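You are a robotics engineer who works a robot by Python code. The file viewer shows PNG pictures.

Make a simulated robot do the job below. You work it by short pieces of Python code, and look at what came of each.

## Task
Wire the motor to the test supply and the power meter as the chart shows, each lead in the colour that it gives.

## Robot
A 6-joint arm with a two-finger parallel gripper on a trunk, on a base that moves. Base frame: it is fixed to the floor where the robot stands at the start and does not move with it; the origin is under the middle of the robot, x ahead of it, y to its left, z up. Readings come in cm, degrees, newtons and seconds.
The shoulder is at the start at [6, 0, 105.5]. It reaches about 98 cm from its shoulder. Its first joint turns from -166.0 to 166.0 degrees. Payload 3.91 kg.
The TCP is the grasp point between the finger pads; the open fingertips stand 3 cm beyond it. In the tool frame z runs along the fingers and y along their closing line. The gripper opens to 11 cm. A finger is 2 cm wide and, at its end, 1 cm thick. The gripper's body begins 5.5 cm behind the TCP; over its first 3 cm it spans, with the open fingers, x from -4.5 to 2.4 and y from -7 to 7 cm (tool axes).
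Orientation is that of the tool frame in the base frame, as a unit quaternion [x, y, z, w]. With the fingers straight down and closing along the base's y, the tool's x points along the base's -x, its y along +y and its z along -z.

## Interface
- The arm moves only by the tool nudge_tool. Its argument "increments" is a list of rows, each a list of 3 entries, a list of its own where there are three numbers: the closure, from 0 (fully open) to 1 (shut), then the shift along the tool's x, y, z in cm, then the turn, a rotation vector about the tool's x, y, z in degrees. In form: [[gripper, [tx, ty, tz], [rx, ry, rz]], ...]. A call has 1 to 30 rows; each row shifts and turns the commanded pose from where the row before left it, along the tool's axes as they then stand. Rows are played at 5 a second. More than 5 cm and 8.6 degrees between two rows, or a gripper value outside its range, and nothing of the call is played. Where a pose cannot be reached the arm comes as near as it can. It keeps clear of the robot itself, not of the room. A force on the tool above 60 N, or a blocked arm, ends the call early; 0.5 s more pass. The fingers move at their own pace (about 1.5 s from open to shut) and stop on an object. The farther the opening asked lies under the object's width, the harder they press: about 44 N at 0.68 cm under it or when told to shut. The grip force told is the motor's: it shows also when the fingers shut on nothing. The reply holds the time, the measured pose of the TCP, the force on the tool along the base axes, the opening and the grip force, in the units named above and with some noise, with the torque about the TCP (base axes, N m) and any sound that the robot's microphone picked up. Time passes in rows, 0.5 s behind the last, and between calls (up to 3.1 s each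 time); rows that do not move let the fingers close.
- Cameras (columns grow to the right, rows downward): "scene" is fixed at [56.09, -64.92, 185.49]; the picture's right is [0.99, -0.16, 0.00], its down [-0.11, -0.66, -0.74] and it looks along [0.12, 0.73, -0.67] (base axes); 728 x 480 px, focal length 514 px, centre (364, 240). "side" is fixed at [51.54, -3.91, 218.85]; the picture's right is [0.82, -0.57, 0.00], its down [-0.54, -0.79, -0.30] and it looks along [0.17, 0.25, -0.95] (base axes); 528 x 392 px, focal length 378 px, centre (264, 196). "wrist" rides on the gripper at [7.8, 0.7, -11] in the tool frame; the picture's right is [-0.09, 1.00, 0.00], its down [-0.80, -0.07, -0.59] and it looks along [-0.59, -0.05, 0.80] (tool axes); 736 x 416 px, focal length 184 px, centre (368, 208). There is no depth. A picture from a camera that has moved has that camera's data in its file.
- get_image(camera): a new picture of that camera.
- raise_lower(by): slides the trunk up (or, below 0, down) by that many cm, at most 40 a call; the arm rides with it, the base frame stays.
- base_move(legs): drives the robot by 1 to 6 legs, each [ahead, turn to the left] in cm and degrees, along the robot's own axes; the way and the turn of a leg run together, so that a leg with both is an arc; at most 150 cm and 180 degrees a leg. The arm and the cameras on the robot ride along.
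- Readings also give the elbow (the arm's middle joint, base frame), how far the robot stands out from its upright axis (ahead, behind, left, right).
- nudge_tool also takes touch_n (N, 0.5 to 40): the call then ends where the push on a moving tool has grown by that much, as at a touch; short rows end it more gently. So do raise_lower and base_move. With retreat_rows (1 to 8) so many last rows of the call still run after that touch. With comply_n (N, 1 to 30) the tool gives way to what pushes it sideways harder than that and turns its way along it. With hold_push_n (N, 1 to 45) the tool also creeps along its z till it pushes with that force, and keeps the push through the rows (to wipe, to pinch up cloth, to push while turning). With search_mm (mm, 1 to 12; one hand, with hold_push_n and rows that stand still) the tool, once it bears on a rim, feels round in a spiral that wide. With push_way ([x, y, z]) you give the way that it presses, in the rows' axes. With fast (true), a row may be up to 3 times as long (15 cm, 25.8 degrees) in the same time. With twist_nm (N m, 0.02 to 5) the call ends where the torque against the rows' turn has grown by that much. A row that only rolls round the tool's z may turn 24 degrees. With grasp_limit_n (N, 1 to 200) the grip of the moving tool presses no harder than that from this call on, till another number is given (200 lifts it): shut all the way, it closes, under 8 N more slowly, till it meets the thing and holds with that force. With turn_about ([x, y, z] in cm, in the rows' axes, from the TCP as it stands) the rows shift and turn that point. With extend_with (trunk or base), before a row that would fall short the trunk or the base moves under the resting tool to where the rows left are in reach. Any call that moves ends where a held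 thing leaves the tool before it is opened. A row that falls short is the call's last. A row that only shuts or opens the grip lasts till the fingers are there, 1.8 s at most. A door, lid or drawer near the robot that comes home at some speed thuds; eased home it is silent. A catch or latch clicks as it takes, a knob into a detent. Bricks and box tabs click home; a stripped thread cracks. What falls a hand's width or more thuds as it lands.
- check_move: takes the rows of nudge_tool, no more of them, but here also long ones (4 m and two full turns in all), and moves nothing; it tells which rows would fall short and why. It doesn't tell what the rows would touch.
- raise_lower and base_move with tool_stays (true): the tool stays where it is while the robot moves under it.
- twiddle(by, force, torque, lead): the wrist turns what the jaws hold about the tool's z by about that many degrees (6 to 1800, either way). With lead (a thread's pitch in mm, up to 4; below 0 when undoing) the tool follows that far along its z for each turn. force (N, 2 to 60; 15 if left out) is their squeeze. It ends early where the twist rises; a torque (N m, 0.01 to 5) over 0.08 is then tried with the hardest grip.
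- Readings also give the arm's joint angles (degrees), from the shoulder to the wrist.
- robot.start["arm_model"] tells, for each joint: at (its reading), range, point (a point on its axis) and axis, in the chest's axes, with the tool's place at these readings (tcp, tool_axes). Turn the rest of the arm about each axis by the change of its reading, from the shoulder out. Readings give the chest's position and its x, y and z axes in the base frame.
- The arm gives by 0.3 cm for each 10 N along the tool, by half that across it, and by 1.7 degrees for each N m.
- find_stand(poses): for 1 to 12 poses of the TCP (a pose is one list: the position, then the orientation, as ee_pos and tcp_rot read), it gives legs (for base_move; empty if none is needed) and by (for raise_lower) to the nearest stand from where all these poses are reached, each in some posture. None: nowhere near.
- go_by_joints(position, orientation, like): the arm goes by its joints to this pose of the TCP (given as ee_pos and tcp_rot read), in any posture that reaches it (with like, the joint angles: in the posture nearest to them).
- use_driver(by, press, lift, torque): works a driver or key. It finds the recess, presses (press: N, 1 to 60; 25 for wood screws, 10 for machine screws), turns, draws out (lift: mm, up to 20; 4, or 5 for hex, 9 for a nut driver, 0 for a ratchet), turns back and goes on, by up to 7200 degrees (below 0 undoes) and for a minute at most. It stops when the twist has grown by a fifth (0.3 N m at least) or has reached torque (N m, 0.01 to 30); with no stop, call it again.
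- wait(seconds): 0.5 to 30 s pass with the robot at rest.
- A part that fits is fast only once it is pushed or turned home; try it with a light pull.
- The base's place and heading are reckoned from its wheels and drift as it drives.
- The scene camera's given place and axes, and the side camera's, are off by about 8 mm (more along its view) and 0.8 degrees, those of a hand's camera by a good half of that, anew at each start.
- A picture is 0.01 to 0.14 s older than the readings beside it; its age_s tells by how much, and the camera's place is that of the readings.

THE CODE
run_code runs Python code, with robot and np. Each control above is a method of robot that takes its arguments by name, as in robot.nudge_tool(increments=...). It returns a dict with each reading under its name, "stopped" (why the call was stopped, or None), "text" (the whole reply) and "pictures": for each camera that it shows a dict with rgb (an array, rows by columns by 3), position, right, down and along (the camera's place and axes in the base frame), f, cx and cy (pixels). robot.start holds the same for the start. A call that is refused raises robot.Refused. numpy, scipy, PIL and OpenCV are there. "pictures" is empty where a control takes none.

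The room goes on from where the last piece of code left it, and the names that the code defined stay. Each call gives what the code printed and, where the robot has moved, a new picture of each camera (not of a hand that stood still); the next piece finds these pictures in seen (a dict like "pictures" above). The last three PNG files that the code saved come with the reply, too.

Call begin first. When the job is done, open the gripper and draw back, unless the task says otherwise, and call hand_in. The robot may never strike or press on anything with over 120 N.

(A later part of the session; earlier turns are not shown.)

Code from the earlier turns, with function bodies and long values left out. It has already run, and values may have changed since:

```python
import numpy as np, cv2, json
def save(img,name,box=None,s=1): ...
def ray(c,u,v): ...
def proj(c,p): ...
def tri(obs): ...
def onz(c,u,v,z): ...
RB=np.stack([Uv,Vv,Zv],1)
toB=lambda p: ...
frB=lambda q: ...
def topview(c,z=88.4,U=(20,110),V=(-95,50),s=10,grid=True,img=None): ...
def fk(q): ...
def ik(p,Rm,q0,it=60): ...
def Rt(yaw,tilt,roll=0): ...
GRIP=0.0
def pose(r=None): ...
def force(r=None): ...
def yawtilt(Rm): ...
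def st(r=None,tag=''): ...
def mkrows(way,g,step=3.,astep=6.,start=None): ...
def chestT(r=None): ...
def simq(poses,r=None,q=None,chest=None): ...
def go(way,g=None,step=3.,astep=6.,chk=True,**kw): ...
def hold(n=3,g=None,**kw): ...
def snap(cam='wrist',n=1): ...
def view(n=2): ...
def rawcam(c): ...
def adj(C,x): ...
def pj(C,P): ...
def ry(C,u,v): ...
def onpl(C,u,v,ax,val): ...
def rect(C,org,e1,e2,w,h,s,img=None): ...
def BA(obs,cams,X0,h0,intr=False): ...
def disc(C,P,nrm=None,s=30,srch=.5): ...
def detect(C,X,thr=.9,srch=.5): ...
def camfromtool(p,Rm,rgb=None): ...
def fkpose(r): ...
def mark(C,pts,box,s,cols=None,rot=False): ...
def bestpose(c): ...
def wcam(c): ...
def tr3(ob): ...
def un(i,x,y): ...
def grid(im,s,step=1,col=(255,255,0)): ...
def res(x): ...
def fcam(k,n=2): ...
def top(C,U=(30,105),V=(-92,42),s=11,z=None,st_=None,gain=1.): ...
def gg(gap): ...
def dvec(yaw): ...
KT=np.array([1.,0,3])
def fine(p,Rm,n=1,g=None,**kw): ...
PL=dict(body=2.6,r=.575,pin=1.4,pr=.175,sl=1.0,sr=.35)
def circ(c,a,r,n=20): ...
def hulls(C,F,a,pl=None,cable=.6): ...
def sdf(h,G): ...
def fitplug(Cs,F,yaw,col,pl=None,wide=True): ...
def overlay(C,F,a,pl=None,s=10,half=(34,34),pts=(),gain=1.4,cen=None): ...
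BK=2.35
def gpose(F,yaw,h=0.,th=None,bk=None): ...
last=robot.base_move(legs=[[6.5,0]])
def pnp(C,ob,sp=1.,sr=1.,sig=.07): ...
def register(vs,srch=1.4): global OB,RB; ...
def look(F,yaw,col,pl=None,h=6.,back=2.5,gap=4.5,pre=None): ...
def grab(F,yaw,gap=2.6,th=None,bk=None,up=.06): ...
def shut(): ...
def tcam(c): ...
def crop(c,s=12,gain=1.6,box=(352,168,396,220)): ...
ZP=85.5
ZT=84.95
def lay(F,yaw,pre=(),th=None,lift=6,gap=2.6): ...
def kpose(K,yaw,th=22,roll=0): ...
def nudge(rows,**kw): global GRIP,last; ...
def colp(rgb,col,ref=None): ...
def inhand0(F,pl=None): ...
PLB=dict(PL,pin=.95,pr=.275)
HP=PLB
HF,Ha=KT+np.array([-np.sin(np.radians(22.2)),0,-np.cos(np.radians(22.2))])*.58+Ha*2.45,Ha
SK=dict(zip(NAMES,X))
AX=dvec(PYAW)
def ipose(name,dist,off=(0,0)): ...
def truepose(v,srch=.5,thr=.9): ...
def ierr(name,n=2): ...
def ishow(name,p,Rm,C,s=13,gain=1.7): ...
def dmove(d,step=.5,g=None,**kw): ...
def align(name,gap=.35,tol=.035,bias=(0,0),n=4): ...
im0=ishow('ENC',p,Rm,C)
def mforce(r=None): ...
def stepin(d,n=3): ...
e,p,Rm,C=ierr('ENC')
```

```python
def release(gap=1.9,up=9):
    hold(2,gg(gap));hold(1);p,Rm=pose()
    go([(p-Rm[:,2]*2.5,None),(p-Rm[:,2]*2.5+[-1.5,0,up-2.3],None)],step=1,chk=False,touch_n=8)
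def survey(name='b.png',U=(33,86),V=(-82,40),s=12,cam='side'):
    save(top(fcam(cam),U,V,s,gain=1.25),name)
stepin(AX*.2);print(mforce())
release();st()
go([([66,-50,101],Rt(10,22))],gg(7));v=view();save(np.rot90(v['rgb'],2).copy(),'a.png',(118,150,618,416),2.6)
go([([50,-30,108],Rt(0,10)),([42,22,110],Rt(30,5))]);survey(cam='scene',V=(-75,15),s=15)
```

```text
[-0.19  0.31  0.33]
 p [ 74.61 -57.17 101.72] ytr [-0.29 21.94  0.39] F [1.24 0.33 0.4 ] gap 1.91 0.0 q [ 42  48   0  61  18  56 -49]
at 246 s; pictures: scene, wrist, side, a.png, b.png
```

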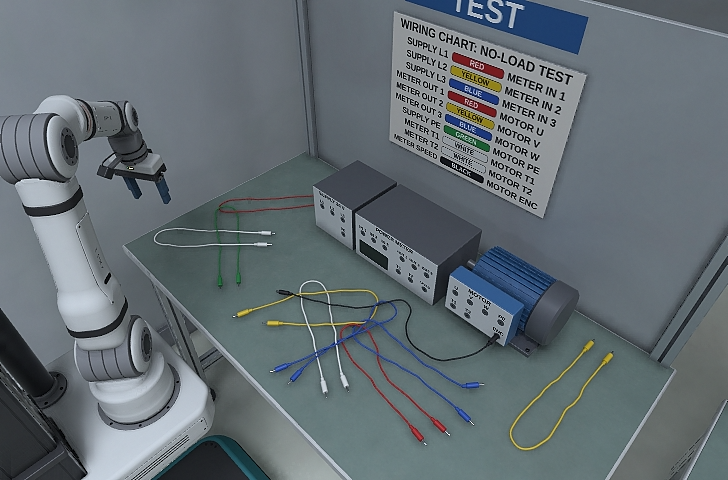

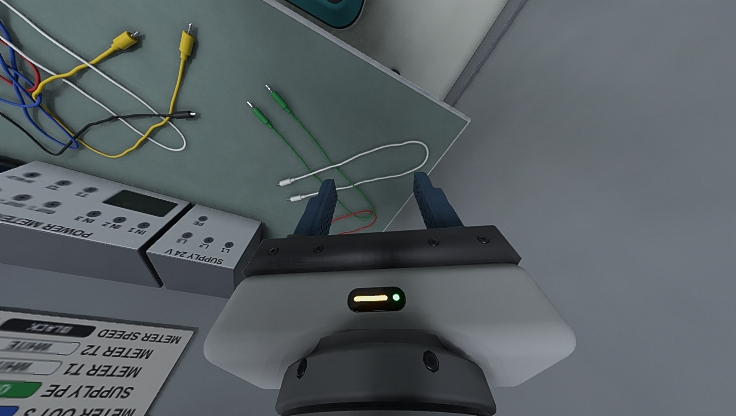

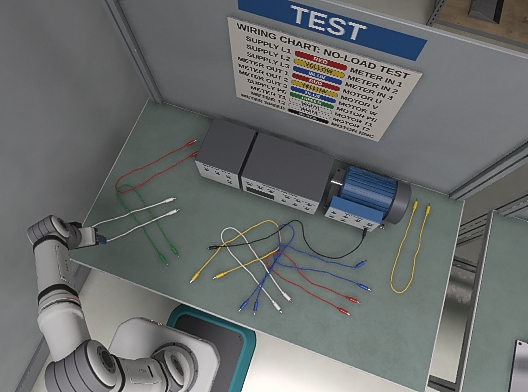

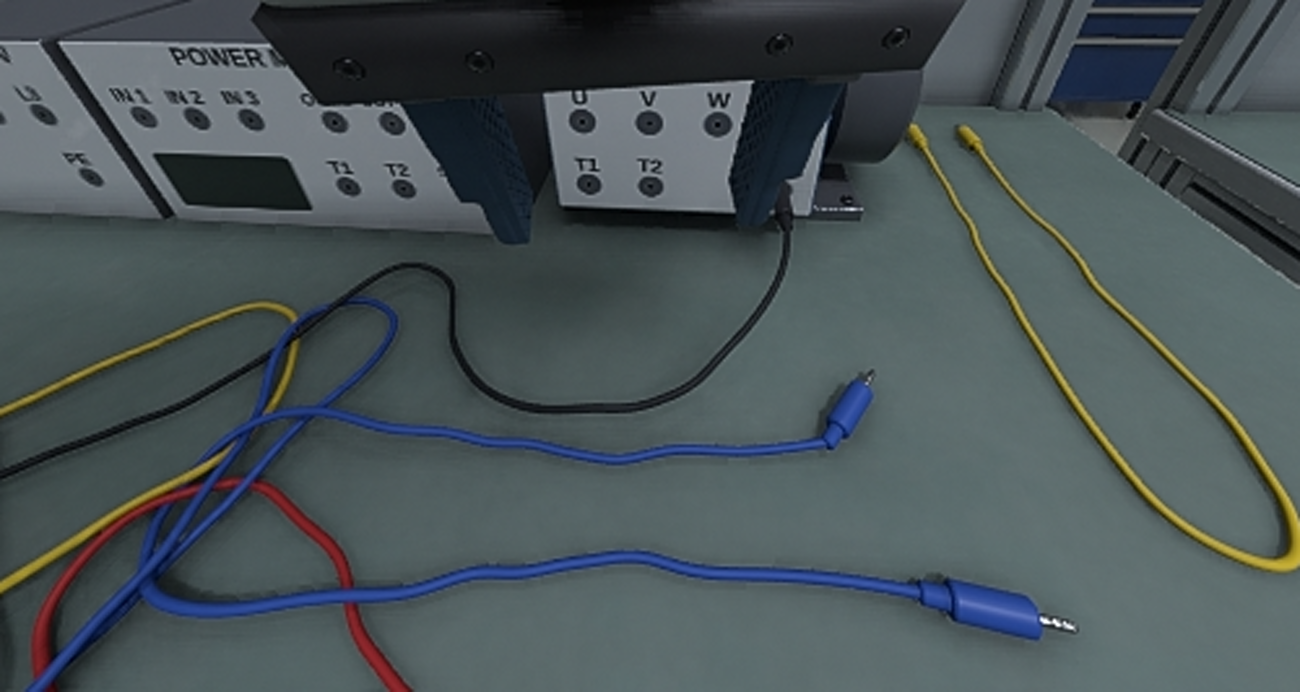

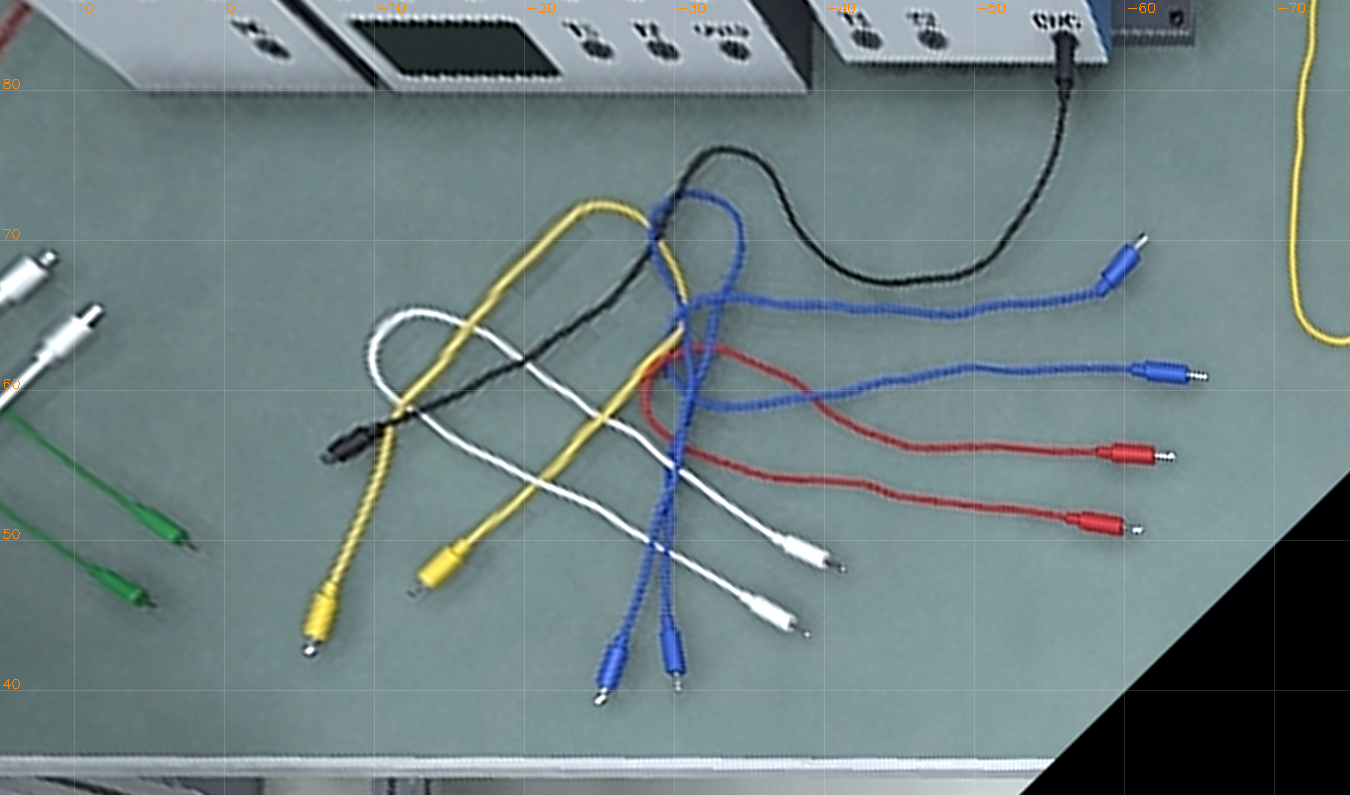

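```python
def look(F,yaw,col,pl=None,h=5.,ahead=3.5,th=8,gap=7,pre=None,fit=True):
    F=np.array([F[0],F[1],ZP])
    go((pre or [])+[kpose(np.r_[(F+dvec(yaw)*ahead)[:2],ZT+h],yaw,th)],gg(gap));hold(2)
    v=view(2);C=wcam(v)
    if fit:
        F,yaw,e=fitplug(C,F,yaw,col,pl);print('plug',F,round(yaw,1),round(e,3))
    return F,yaw,C
def foot(C,F,yaw,pl=None,gap=2.4,bk=None,s=55,w=11,h=11,gain=1.5):
    pl=pl or PL;bk=bk or BK;d=dvec(yaw);n=dvec(yaw+90);c=F-d*1.5
    im=np.clip(rect(C,c,-n,d,w,h,s)[0]*gain,0,255).astype(np.uint8)
    def box(a0,a1,b0,b1,col):
        cv2.rectangle(im,(int(round(w*s/2-b0*s)),int(round(h*s/2-(a0+1.5)*s))),(int(round(w*s/2-b1*s)),int(round(h*s/2-(a1+1.5)*s))),col,1)
    box(0,-pl['body'],-pl['r'],pl['r'],(0,255,255));box(0,pl['pin'],-pl['pr'],pl['pr'],(0,255,255));box(-pl['body'],-pl['body']-1,-.35,.35,(0,255,255))
    for sg in(-1,1):box(-bk-.15,-bk+1.85,sg*gap/2,sg*(gap/2+1),(255,0,255))
    return im
F,yaw,C=look([55.7,-7.1],117,'black',PLB,pre=[([50,0,104],Rt(80,8))]);st()
save(np.hstack([foot(C,F,yaw,PLB,2.0,2.2),cv2.resize(overlay(C,F,dvec(yaw),PLB,half=(40,40)),(605,605))]),'a.png')
```

```text
plug [55.74 -7.7  85.5 ] 118.4 0.276
 p [53.63 -3.78 92.95] ytr [116.7    8.04   0.4 ] F [-0.02 -0.36  0.  ] gap 7.03 0.0 q [  -7   19    0  128   13   37 -119]
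at 250 s; pictures: scene, wrist, side, a.png
```

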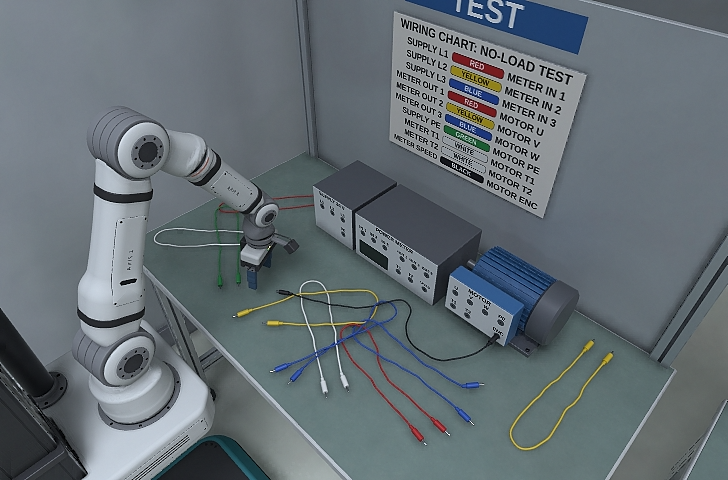

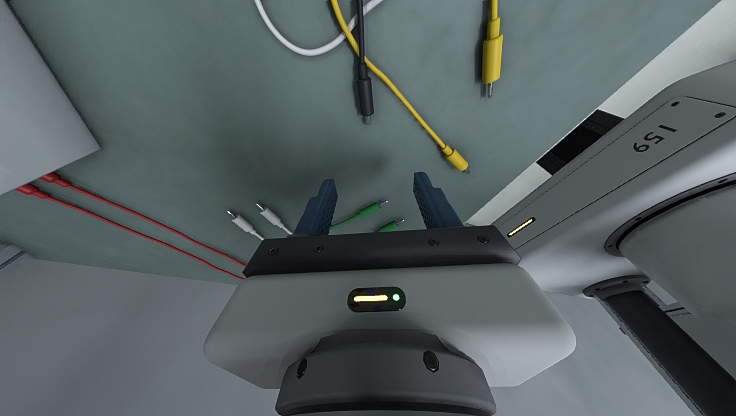

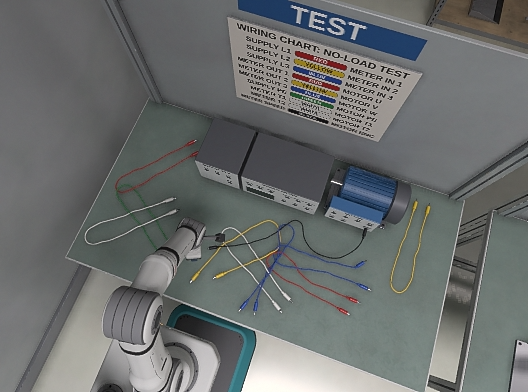

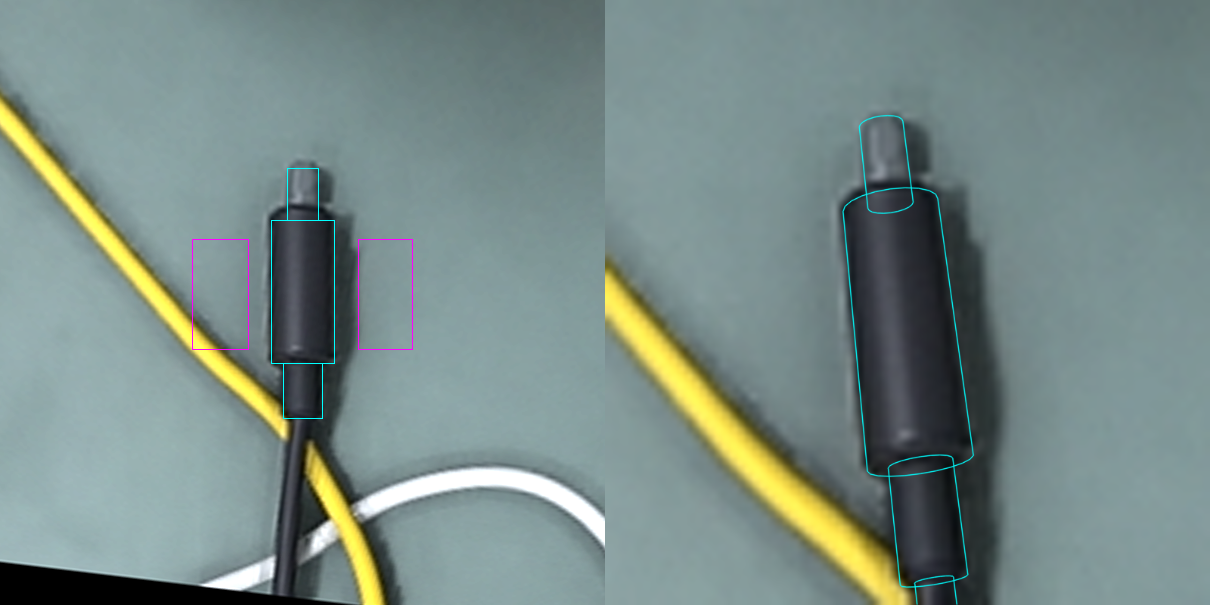

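```python
def pick(F,yaw,pl=None,gap=2.4,bk=None,lift=5):
    global HF,Ha,HP
    HP=pl or PL;bk=bk or BK
    p,_=pose();go([gpose(F,yaw,4,None,bk)],gg(gap),step=1.5);hold(2)
    go([gpose(F,yaw,1.6,None,bk)],step=1);hold(1)
    go([gpose(F,yaw,1.5,None,bk)],step=1);hold(1)
    r=go([gpose(F,yaw,-.6,None,bk)],step=.15,touch_n=2.5);hold(1)
    p,Rm=pose();K=p+Rm@KT;print('corner z %.2f along %.2f side %.2f'%(K[2],(K-F)@dvec(yaw),(K-F)@dvec(yaw+90)))
    if K[2]>ZT+.25:
        print('stopped high');return False
    HF,Ha=inhand0(F,HP);shut()
    if not .9<last['finger_gap']<1.2:print('ODD GAP');return False
    p,Rm=pose();go([(p+[0,0,lift],None)],step=1.5);return True
def hshow(c=None,gain=1.8):
    c=c or snap(n=2);return overlay(tcam(c),HF,Ha,HP,half=(18,26),s=13,gain=gain,cen=HF+Ha*.2)
def approach(name,way,up=1.5):
    go(list(way)+[ipose(name,5.5,(0,up))],step=2,astep=5)
    go([ipose(name,HP['pin']+1.2)],step=1,touch_n=6)
    e,p,Rm,C=align(name);return ishow(name,p,Rm,C)
ok=pick(F,yaw,PLB,gap=1.75,bk=2.15)
if ok:
    im0=hshow()
    im1=approach('SPEED',[([59,-13,99],Rt(80,22)),([63,-22,100],Rt(30,22)),([67,-33,98],Rt(0,22))])
    save(np.hstack([im0,im1]),'a.png')
```

```text
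>> stopped in row 10: touch F [-1.9  -0.22  1.  ]
corner z 85.34 along -2.35 side 0.18
stopped high
at 257 s; pictures: scene, wrist, side
```

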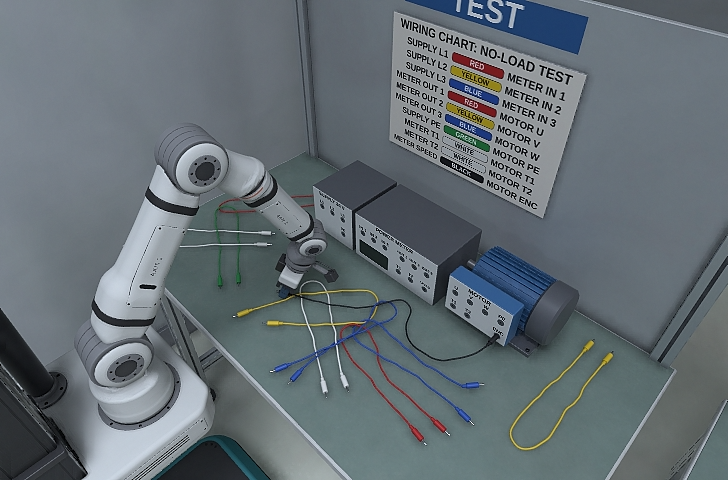

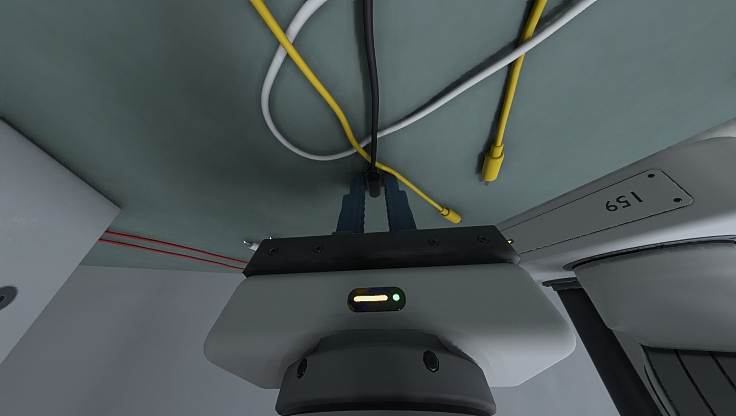

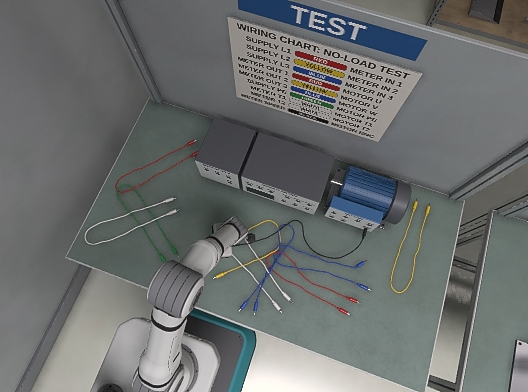

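```python
im0=np.rot90(snap(n=2)['rgb'],2)[190:280,310:410].copy()
d=dvec(yaw);n=dvec(yaw+90)
dmove([0,0,.4]);dmove(d*.7-n*.25);hold(1)
dmove([0,0,-1.3],step=.15,touch_n=2.5);hold(1)
p,Rm=pose();K=p+Rm@KT;print('corner z %.2f along %.2f side %.2f'%(K[2],(K-F)@d,(K-F)@n))
dmove(d*(-2.25-(K-F)@d)+[0,0,.05],step=.15,touch_n=5);hold(1)
p,Rm=pose();K=p+Rm@KT;print('corner z %.2f along %.2f side %.2f'%(K[2],(K-F)@d,(K-F)@n))
im1=np.rot90(snap(n=2)['rgb'],2)[190:280,310:410].copy()
save(np.clip(np.hstack([im0,im1])*1.7,0,255).astype(np.uint8),'a.png',None,7)
```

```text
>> stopped in row 8: touch F [ 0.26 -0.32  0.8 ]
corner z 84.97 along -1.44 side -0.05
corner z 84.91 along -2.30 side -0.08
at 263 s; pictures: scene, wrist, side, a.png
```

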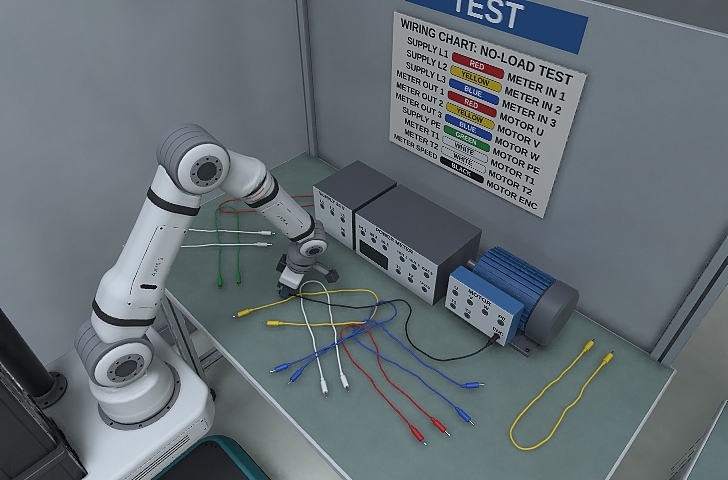

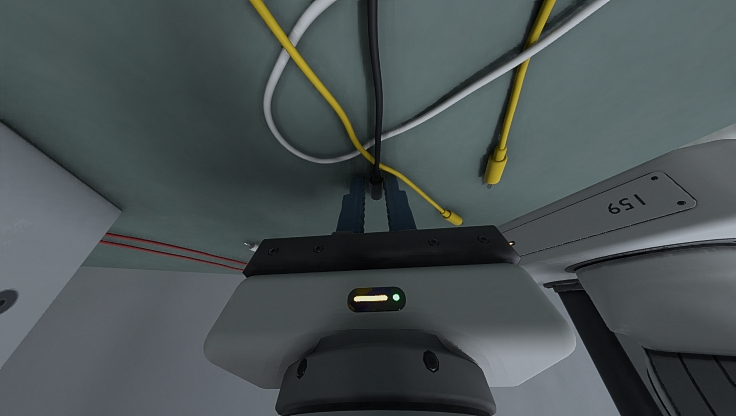

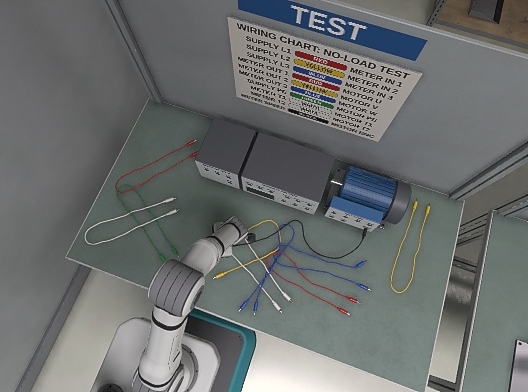

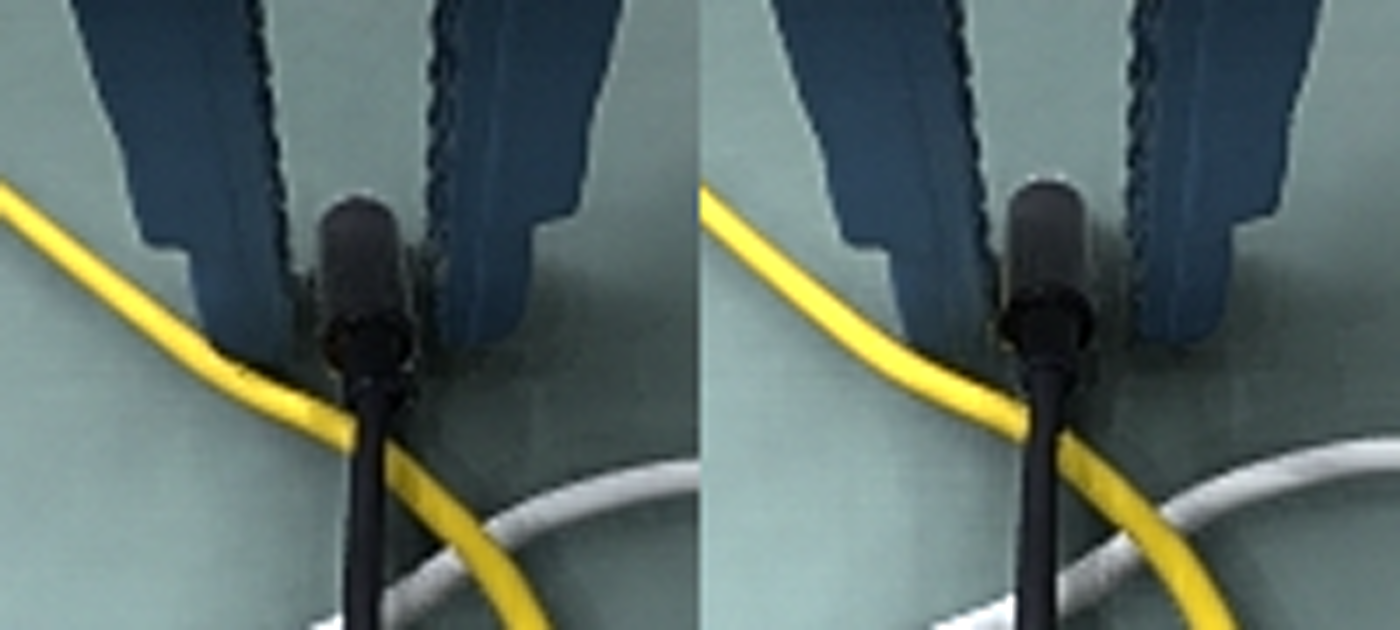

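```python
HP=PLB;HF,Ha=inhand0(F,HP);shut()
dmove([0,0,5],step=1.5)
im0=hshow()
im1=approach('SPEED',[([59,-13,99],Rt(80,22)),([63,-22,100],Rt(30,22)),([67,-33,98],Rt(0,22))]);st()
save(np.hstack([im0,im1]),'a.png')
```

```text
p [57.08 -9.87 88.25] ytr [118.21  22.16  -0.2 ] F [ 0.84 -0.37  2.1 ] gap 1.04 44.3 q [   7   31    0  120   26   45 -146]  
  pnp 10 0.03 shift [ 0.06 -0.04  0.01]
  tip-socket [-1.24 -0.08  0.12] face gap 2.19 axis yaw -0.3 pitch 0.1 F [-1.05 -0.59 -0.2 ]
  pnp 10 0.03 shift [-0.01  0.06 -0.07]
  tip-socket [-0.29 -0.05  0.01] face gap 1.24 axis yaw -0.3 pitch 0.1 F [-0.48  0.36  0.1 ]
  pnp 10 0.04 shift [-0.09  0.08  0.1 ]
  tip-socket [-0.33  0.02  0.05] face gap 1.28 axis yaw -0.2 pitch 0.1 F [-0.05 -0.58  0.1 ]
  pnp 10 0.04 shift [-0.1   0.08  0.1 ]
  tip-socket [-0.3   0.02  0.01] face gap 1.25 axis yaw -0.3 pitch 0.1 F [-0.54  0.27 -0.9 ]
 p [ 76.31 -35.91  91.64] ytr [-0.4  22.26  0.19] F [-0.54  0.27 -0.9 ] gap 1.04 43.6 q [ 25  40   0  94  20  27 -40]
at 277 s; pictures: scene, wrist, side, a.png
```

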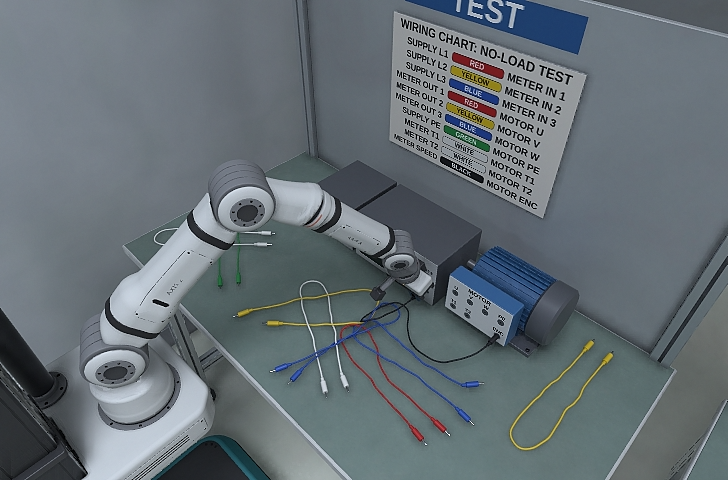

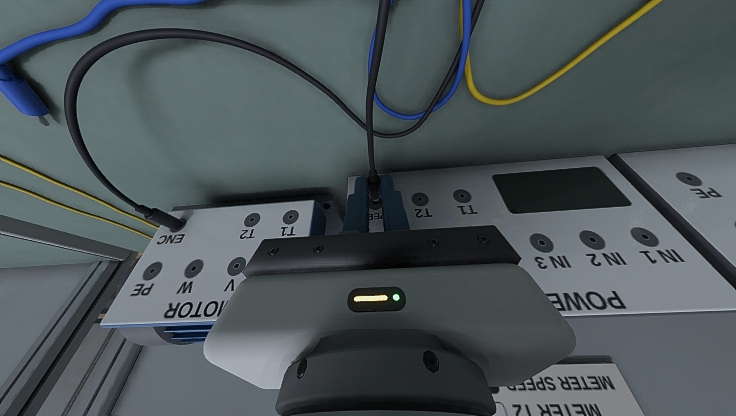

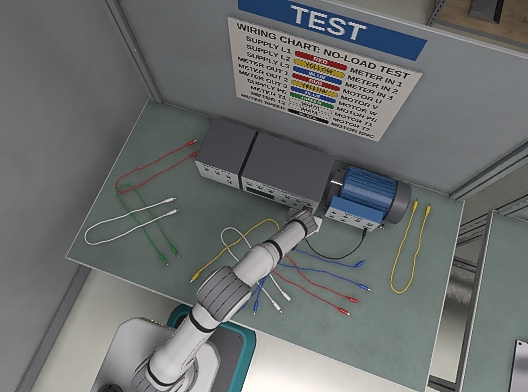

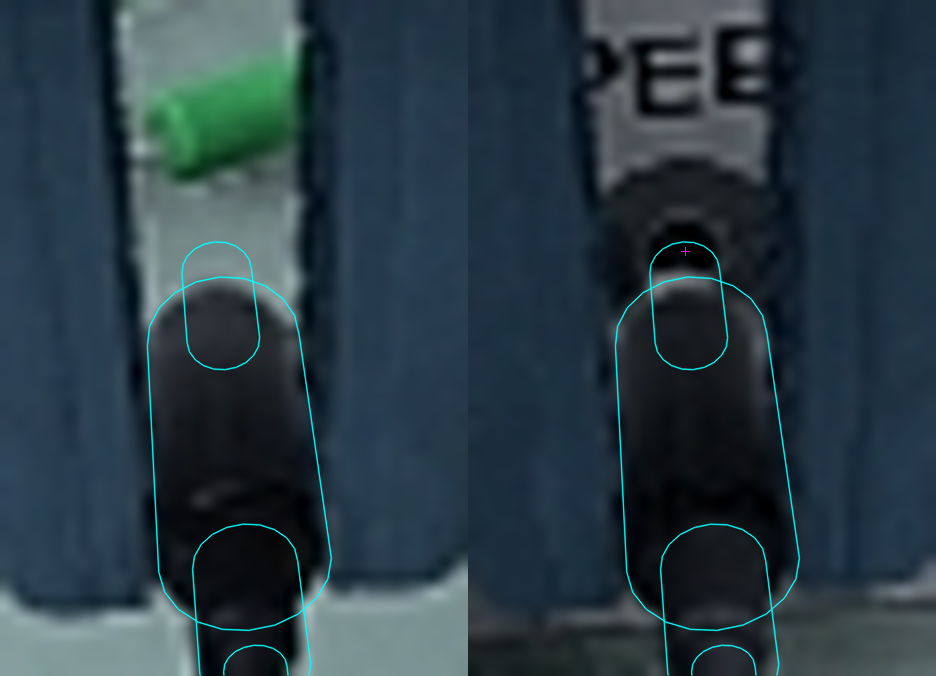

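```python
def heard(r):return [l for l in r['text'].split('\n') if l.startswith('heard')]
def push(name,fmax=15.5,verbose=False):
    r=dmove(AX*(.35+HP['pin']),step=.08,touch_n=4);snapd=bool(heard(r));log=[]
    for i in range(30):
        f=mforce() if i else np.zeros(3);lat=np.array([0,f[1],f[2]]);lat=lat*.012*(np.abs(lat)>1.8)
        r=stepin(AX*.12+lat);snapd|=bool(heard(r));f=mforce();log.append((pose()[0][0],f[0],f[1],f[2]))
        if -f@AX>(fmax if snapd else fmax+3) or np.linalg.norm(f)>25:break
    log=np.array(log);print('  U',log[:,0]);print('  Fu',np.round(log[:,1],0),'lat max',np.abs(log[:,2:]).max(0))
    e,p,Rm,C=ierr(name);gapf=(SK[name]-(p+Rm@HF))@AX
    return snapd,gapf,ishow(name,p,Rm,C)
def pulltest(name):
    p0=pose()[0];f=mforce()
    stepin(-AX*max(0,(-f@AX-4))*.035)
    for i in range(12):
        stepin(-AX*.08)
        if mforce()@AX>2.3:break
    f=mforce();mv=(pose()[0]-p0)@AX;print('  pull %.1f N moved %.2f'%(f@AX,mv))
    ok=f@AX>2.3 and mv>-.25
    if ok:
        stepin(AX*(f@AX+2)*.035+np.array([0,f[1],f[2]])*.012)
    return ok
def plugin(name):
    sn,gp,im=push(name);print('  snap',sn,'gap %.2f'%gp)
    if sn and gp<.3 and pulltest(name):
        release();DONE.append(name);print('DONE',name);return True,im
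    print('NOT DONE');return False,im
DONE=['ENC']
ok,im=plugin('SPEED');save(im,'a.png')
if ok:
    go([([55,-30,106],Rt(0,10)),([42,22,110],Rt(30,5))]);survey(cam='scene',V=(-75,15),s=15)
```

```text
>> stopped in row 9: touch F [ 0.52 -2.    2.7 ]
   >> heard: snap F [-9.1  -0.39  1.5 ]
  U [76.6  76.67 76.68 76.74 76.75 76.8  77.1  77.27 77.31 77.31 77.32 77.34]
  Fu [ -2.  -4.  -5.  -6.  -7.  -9. -10.  -9. -10. -10. -14. -17.] lat max [2.1  3.83]
  pnp 11 0.04 shift [0.03 0.08 0.05]
  tip-socket [ 0.82 -0.03  0.14] face gap 0.13 axis yaw -0.3 pitch -0.9 F [-15.51  -1.01   0.6 ]
  snap True gap 0.13
  pull 2.4 N moved -0.04
DONE SPEED
at 309 s; pictures: scene, wrist, side, a.png, b.png
```

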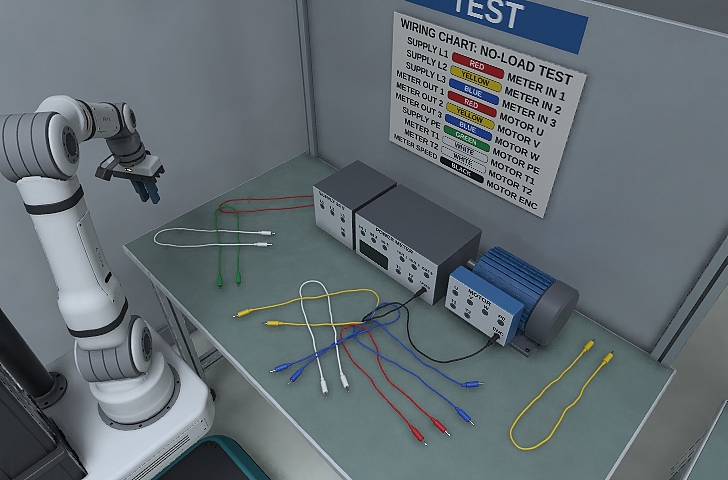

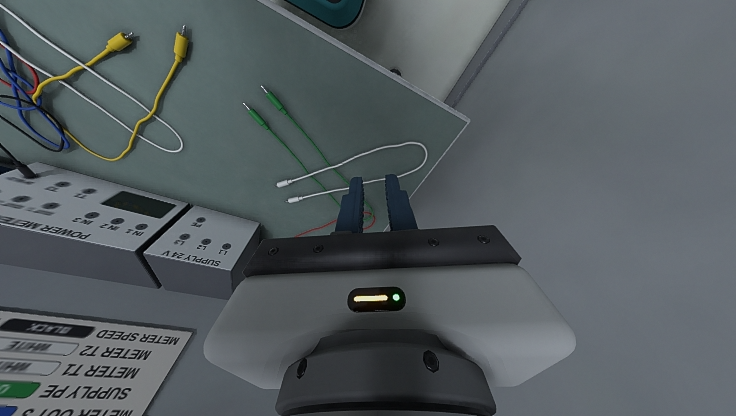

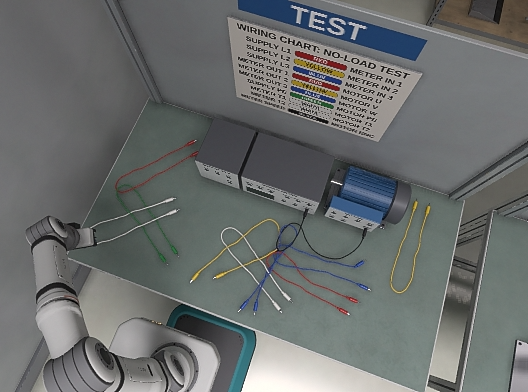

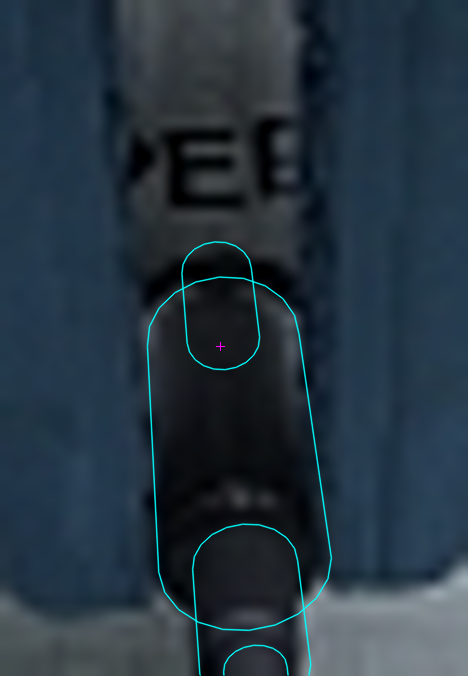

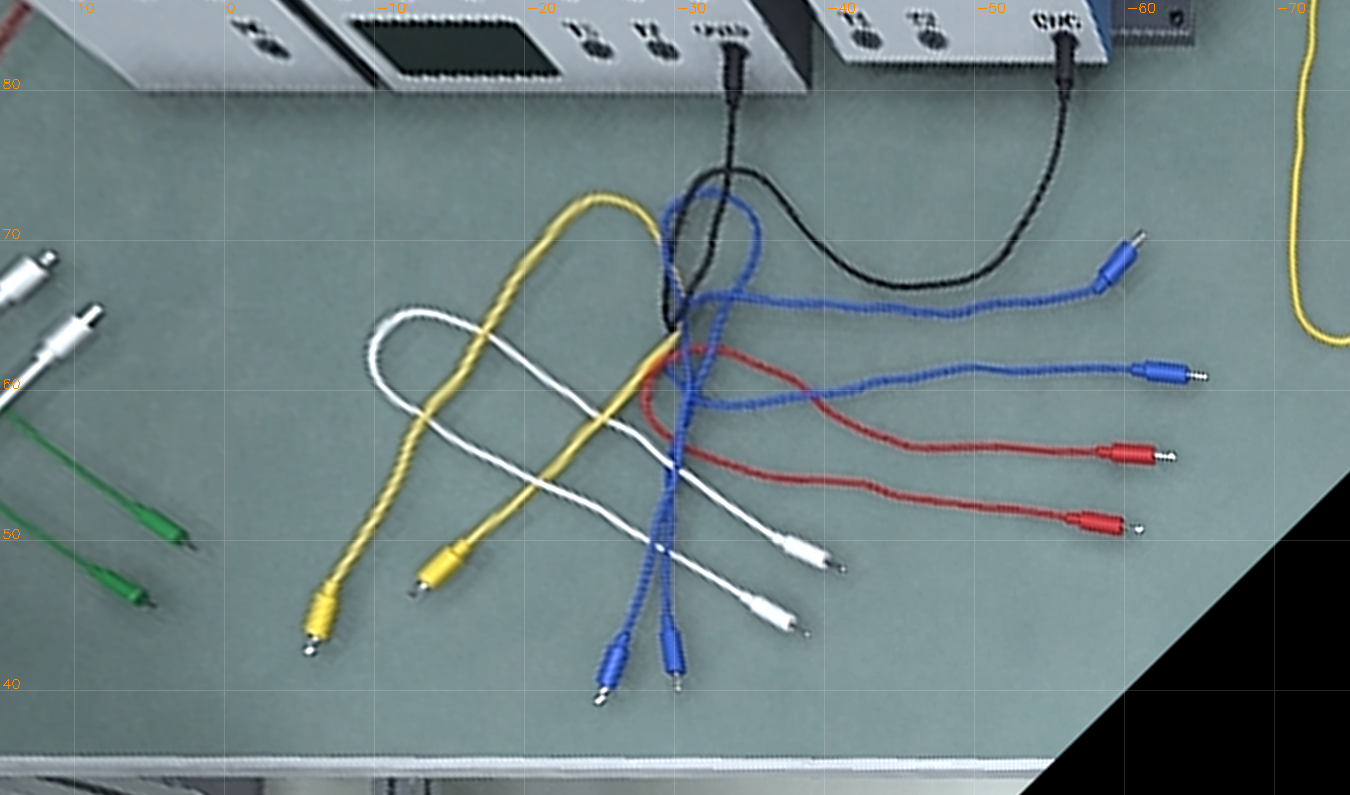

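```python
def both(C,F,yaw,pl=None,gap=2.4,bk=None):
    return np.hstack([foot(C,F,yaw,pl,gap,bk,s=42),cv2.resize(overlay(C,F,dvec(yaw),pl,half=(40,40)),(462,462))])
F,yaw,C=look([64.3,9.2],-46,'white',pre=[([56,16,104],Rt(-20,8))]);st()
save(both(C,F,yaw),'a.png')
```

```text
plug [64.33  8.98 85.5 ] -46.7 0.194
 p [67.31  5.98 93.19] ytr [-46.11   7.63  -0.38] F [-0.4  0.3 -0.3] gap 6.98 0.0 q [-21  33   0 102 -10  43  75]
at 313 s; pictures: scene, wrist, side, a.png
```

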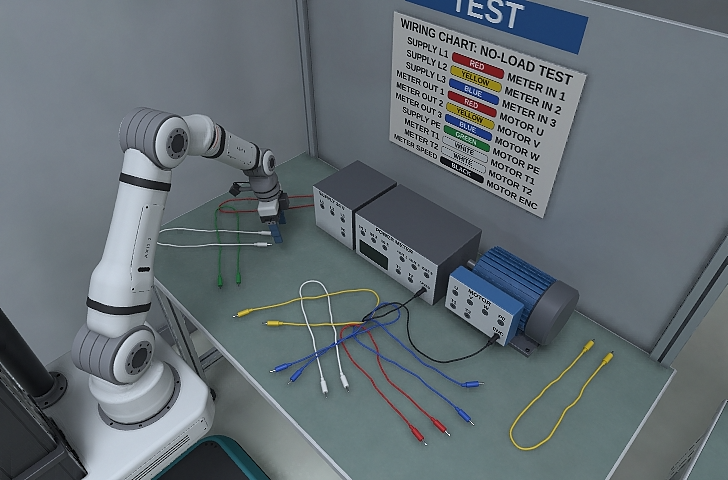

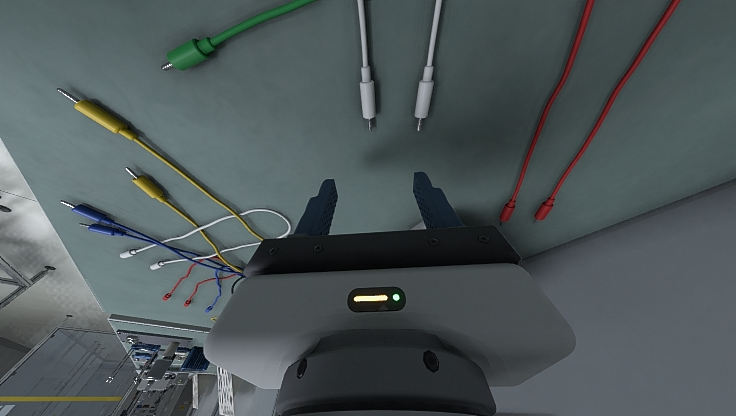

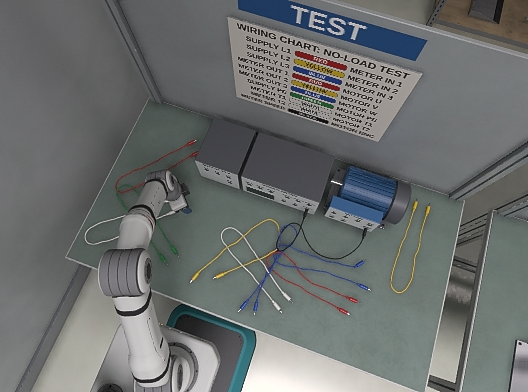

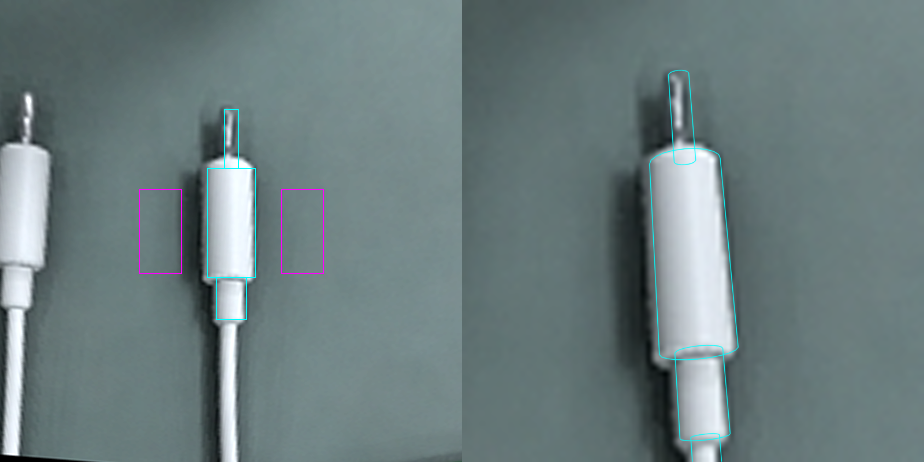

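```python
ok=pick(F,yaw)
if ok:
    im0=hshow()
    im1=approach('MT1',[([64,5,99],Rt(-35,22)),([67,-12,100],Rt(-15,22)),([69,-24,98],Rt(0,22))]);st()
    save(np.hstack([im0,im1]),'a.png')
```

```text
>> stopped in row 13: touch F [ 0.25 -0.68  1.1 ]
corner z 84.87 along -2.44 side 0.02
 p [62.66 11.12 88.08] ytr [-46.73  22.35  -0.05] F [1.11 0.67 1.9 ] gap 1.03 44.7 q [-34  36   0 110 -38  37 113]  
  pnp 11 0.03 shift [ 0.01  0.04 -0.01]
  tip-socket [-1.04  0.23  0.26] face gap 2.44 axis yaw 0.0 pitch -0.5 F [ 0.19  0.6  -1.  ]
  pnp 11 0.03 shift [-0.08 -0.07  0.17]
  tip-socket [-0.36 -0.03  0.01] face gap 1.76 axis yaw 0.0 pitch -0.4 F [ 0.7   0.11 -0.3 ]
 p [ 75.72 -27.02  91.6 ] ytr [-0.13 21.36  0.06] F [ 0.7   0.11 -0.3 ] gap 1.01 44.2 q [ 17  36   0 101  15  23 -29]
at 333 s; pictures: scene, wrist, side, a.png
```

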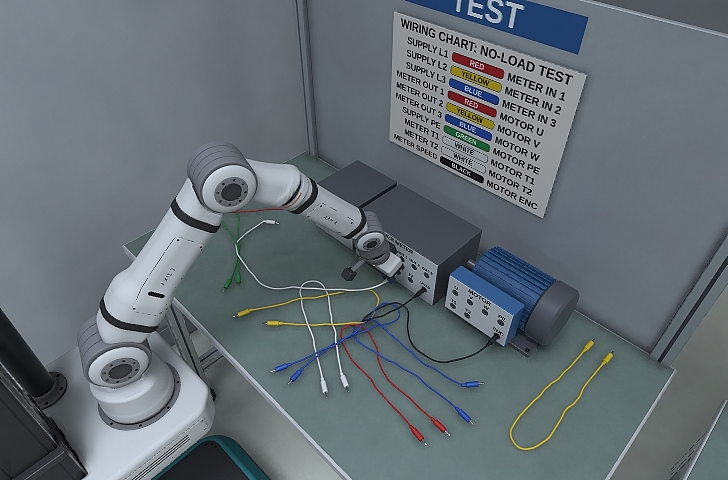

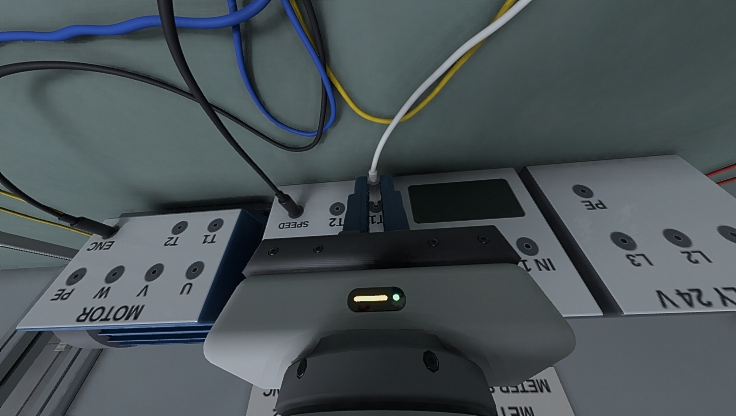

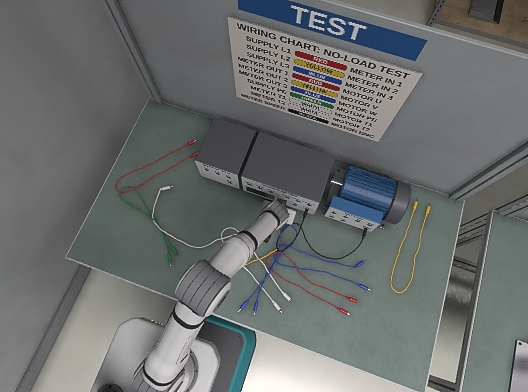

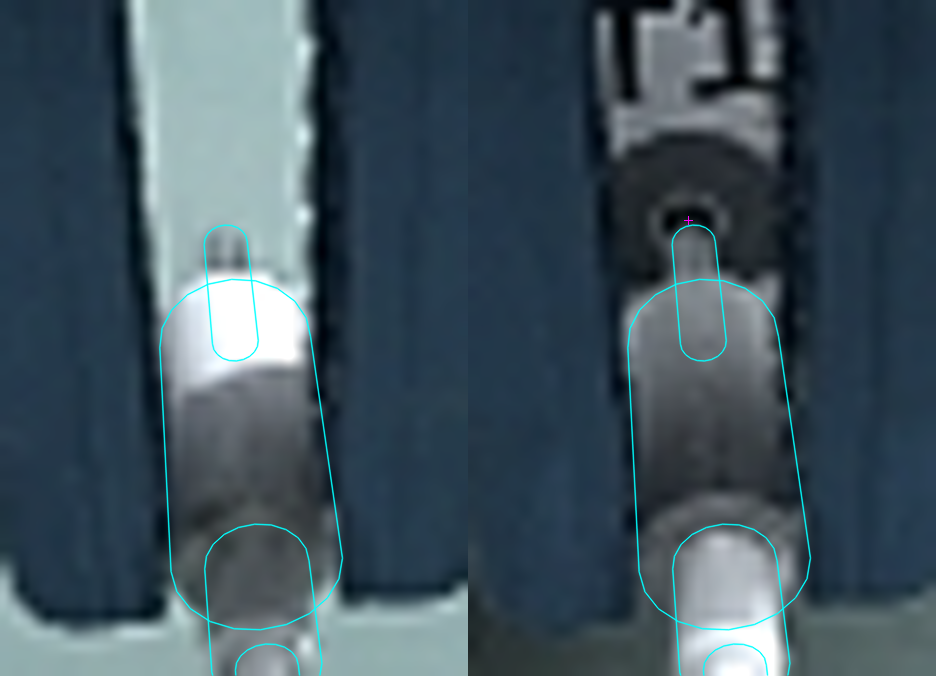

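```python
ok,im=plugin('MT1');save(im,'a.png')
def park(side=1):
    p,_=pose()
    if side>0:go([([56,p[1]*.7,107],Rt(0,10)),([42,22,110],Rt(30,5))])
    else:go([([56,p[1]*.7-10,107],Rt(0,10)),([40,-62,108],Rt(-40,5))])
if ok:
    park(-1);survey(cam='side',V=(-45,40),U=(33,98),s=14)
```

```text
>> stopped in row 10: touch F [-0.13  0.84  1.  ]
   >> heard: snap F [-8.4   2.08  2.4 ]
  U [76.14 76.22 76.38 76.47 76.47 76.57 76.63 76.73 76.73 76.78 76.99 77.11 77.17 77.25 77.26 77.28]
  Fu [ -1.  -3.  -4.  -3.  -3.  -5.  -6.  -7.  -9. -10.  -8.  -8.  -8. -11. -12. -17.] lat max [2.2  3.13]
  pnp 11 0.05 shift [-0.01 -0.06  0.09]
  tip-socket [ 1.23 -0.02  0.03] face gap 0.17 axis yaw 0.1 pitch -1.5 F [-16.68   1.46  -0.2 ]
  snap True gap 0.17
  pull 3.2 N moved -0.05
DONE MT1
at 366 s; pictures: scene, wrist, side, a.png, b.png
```

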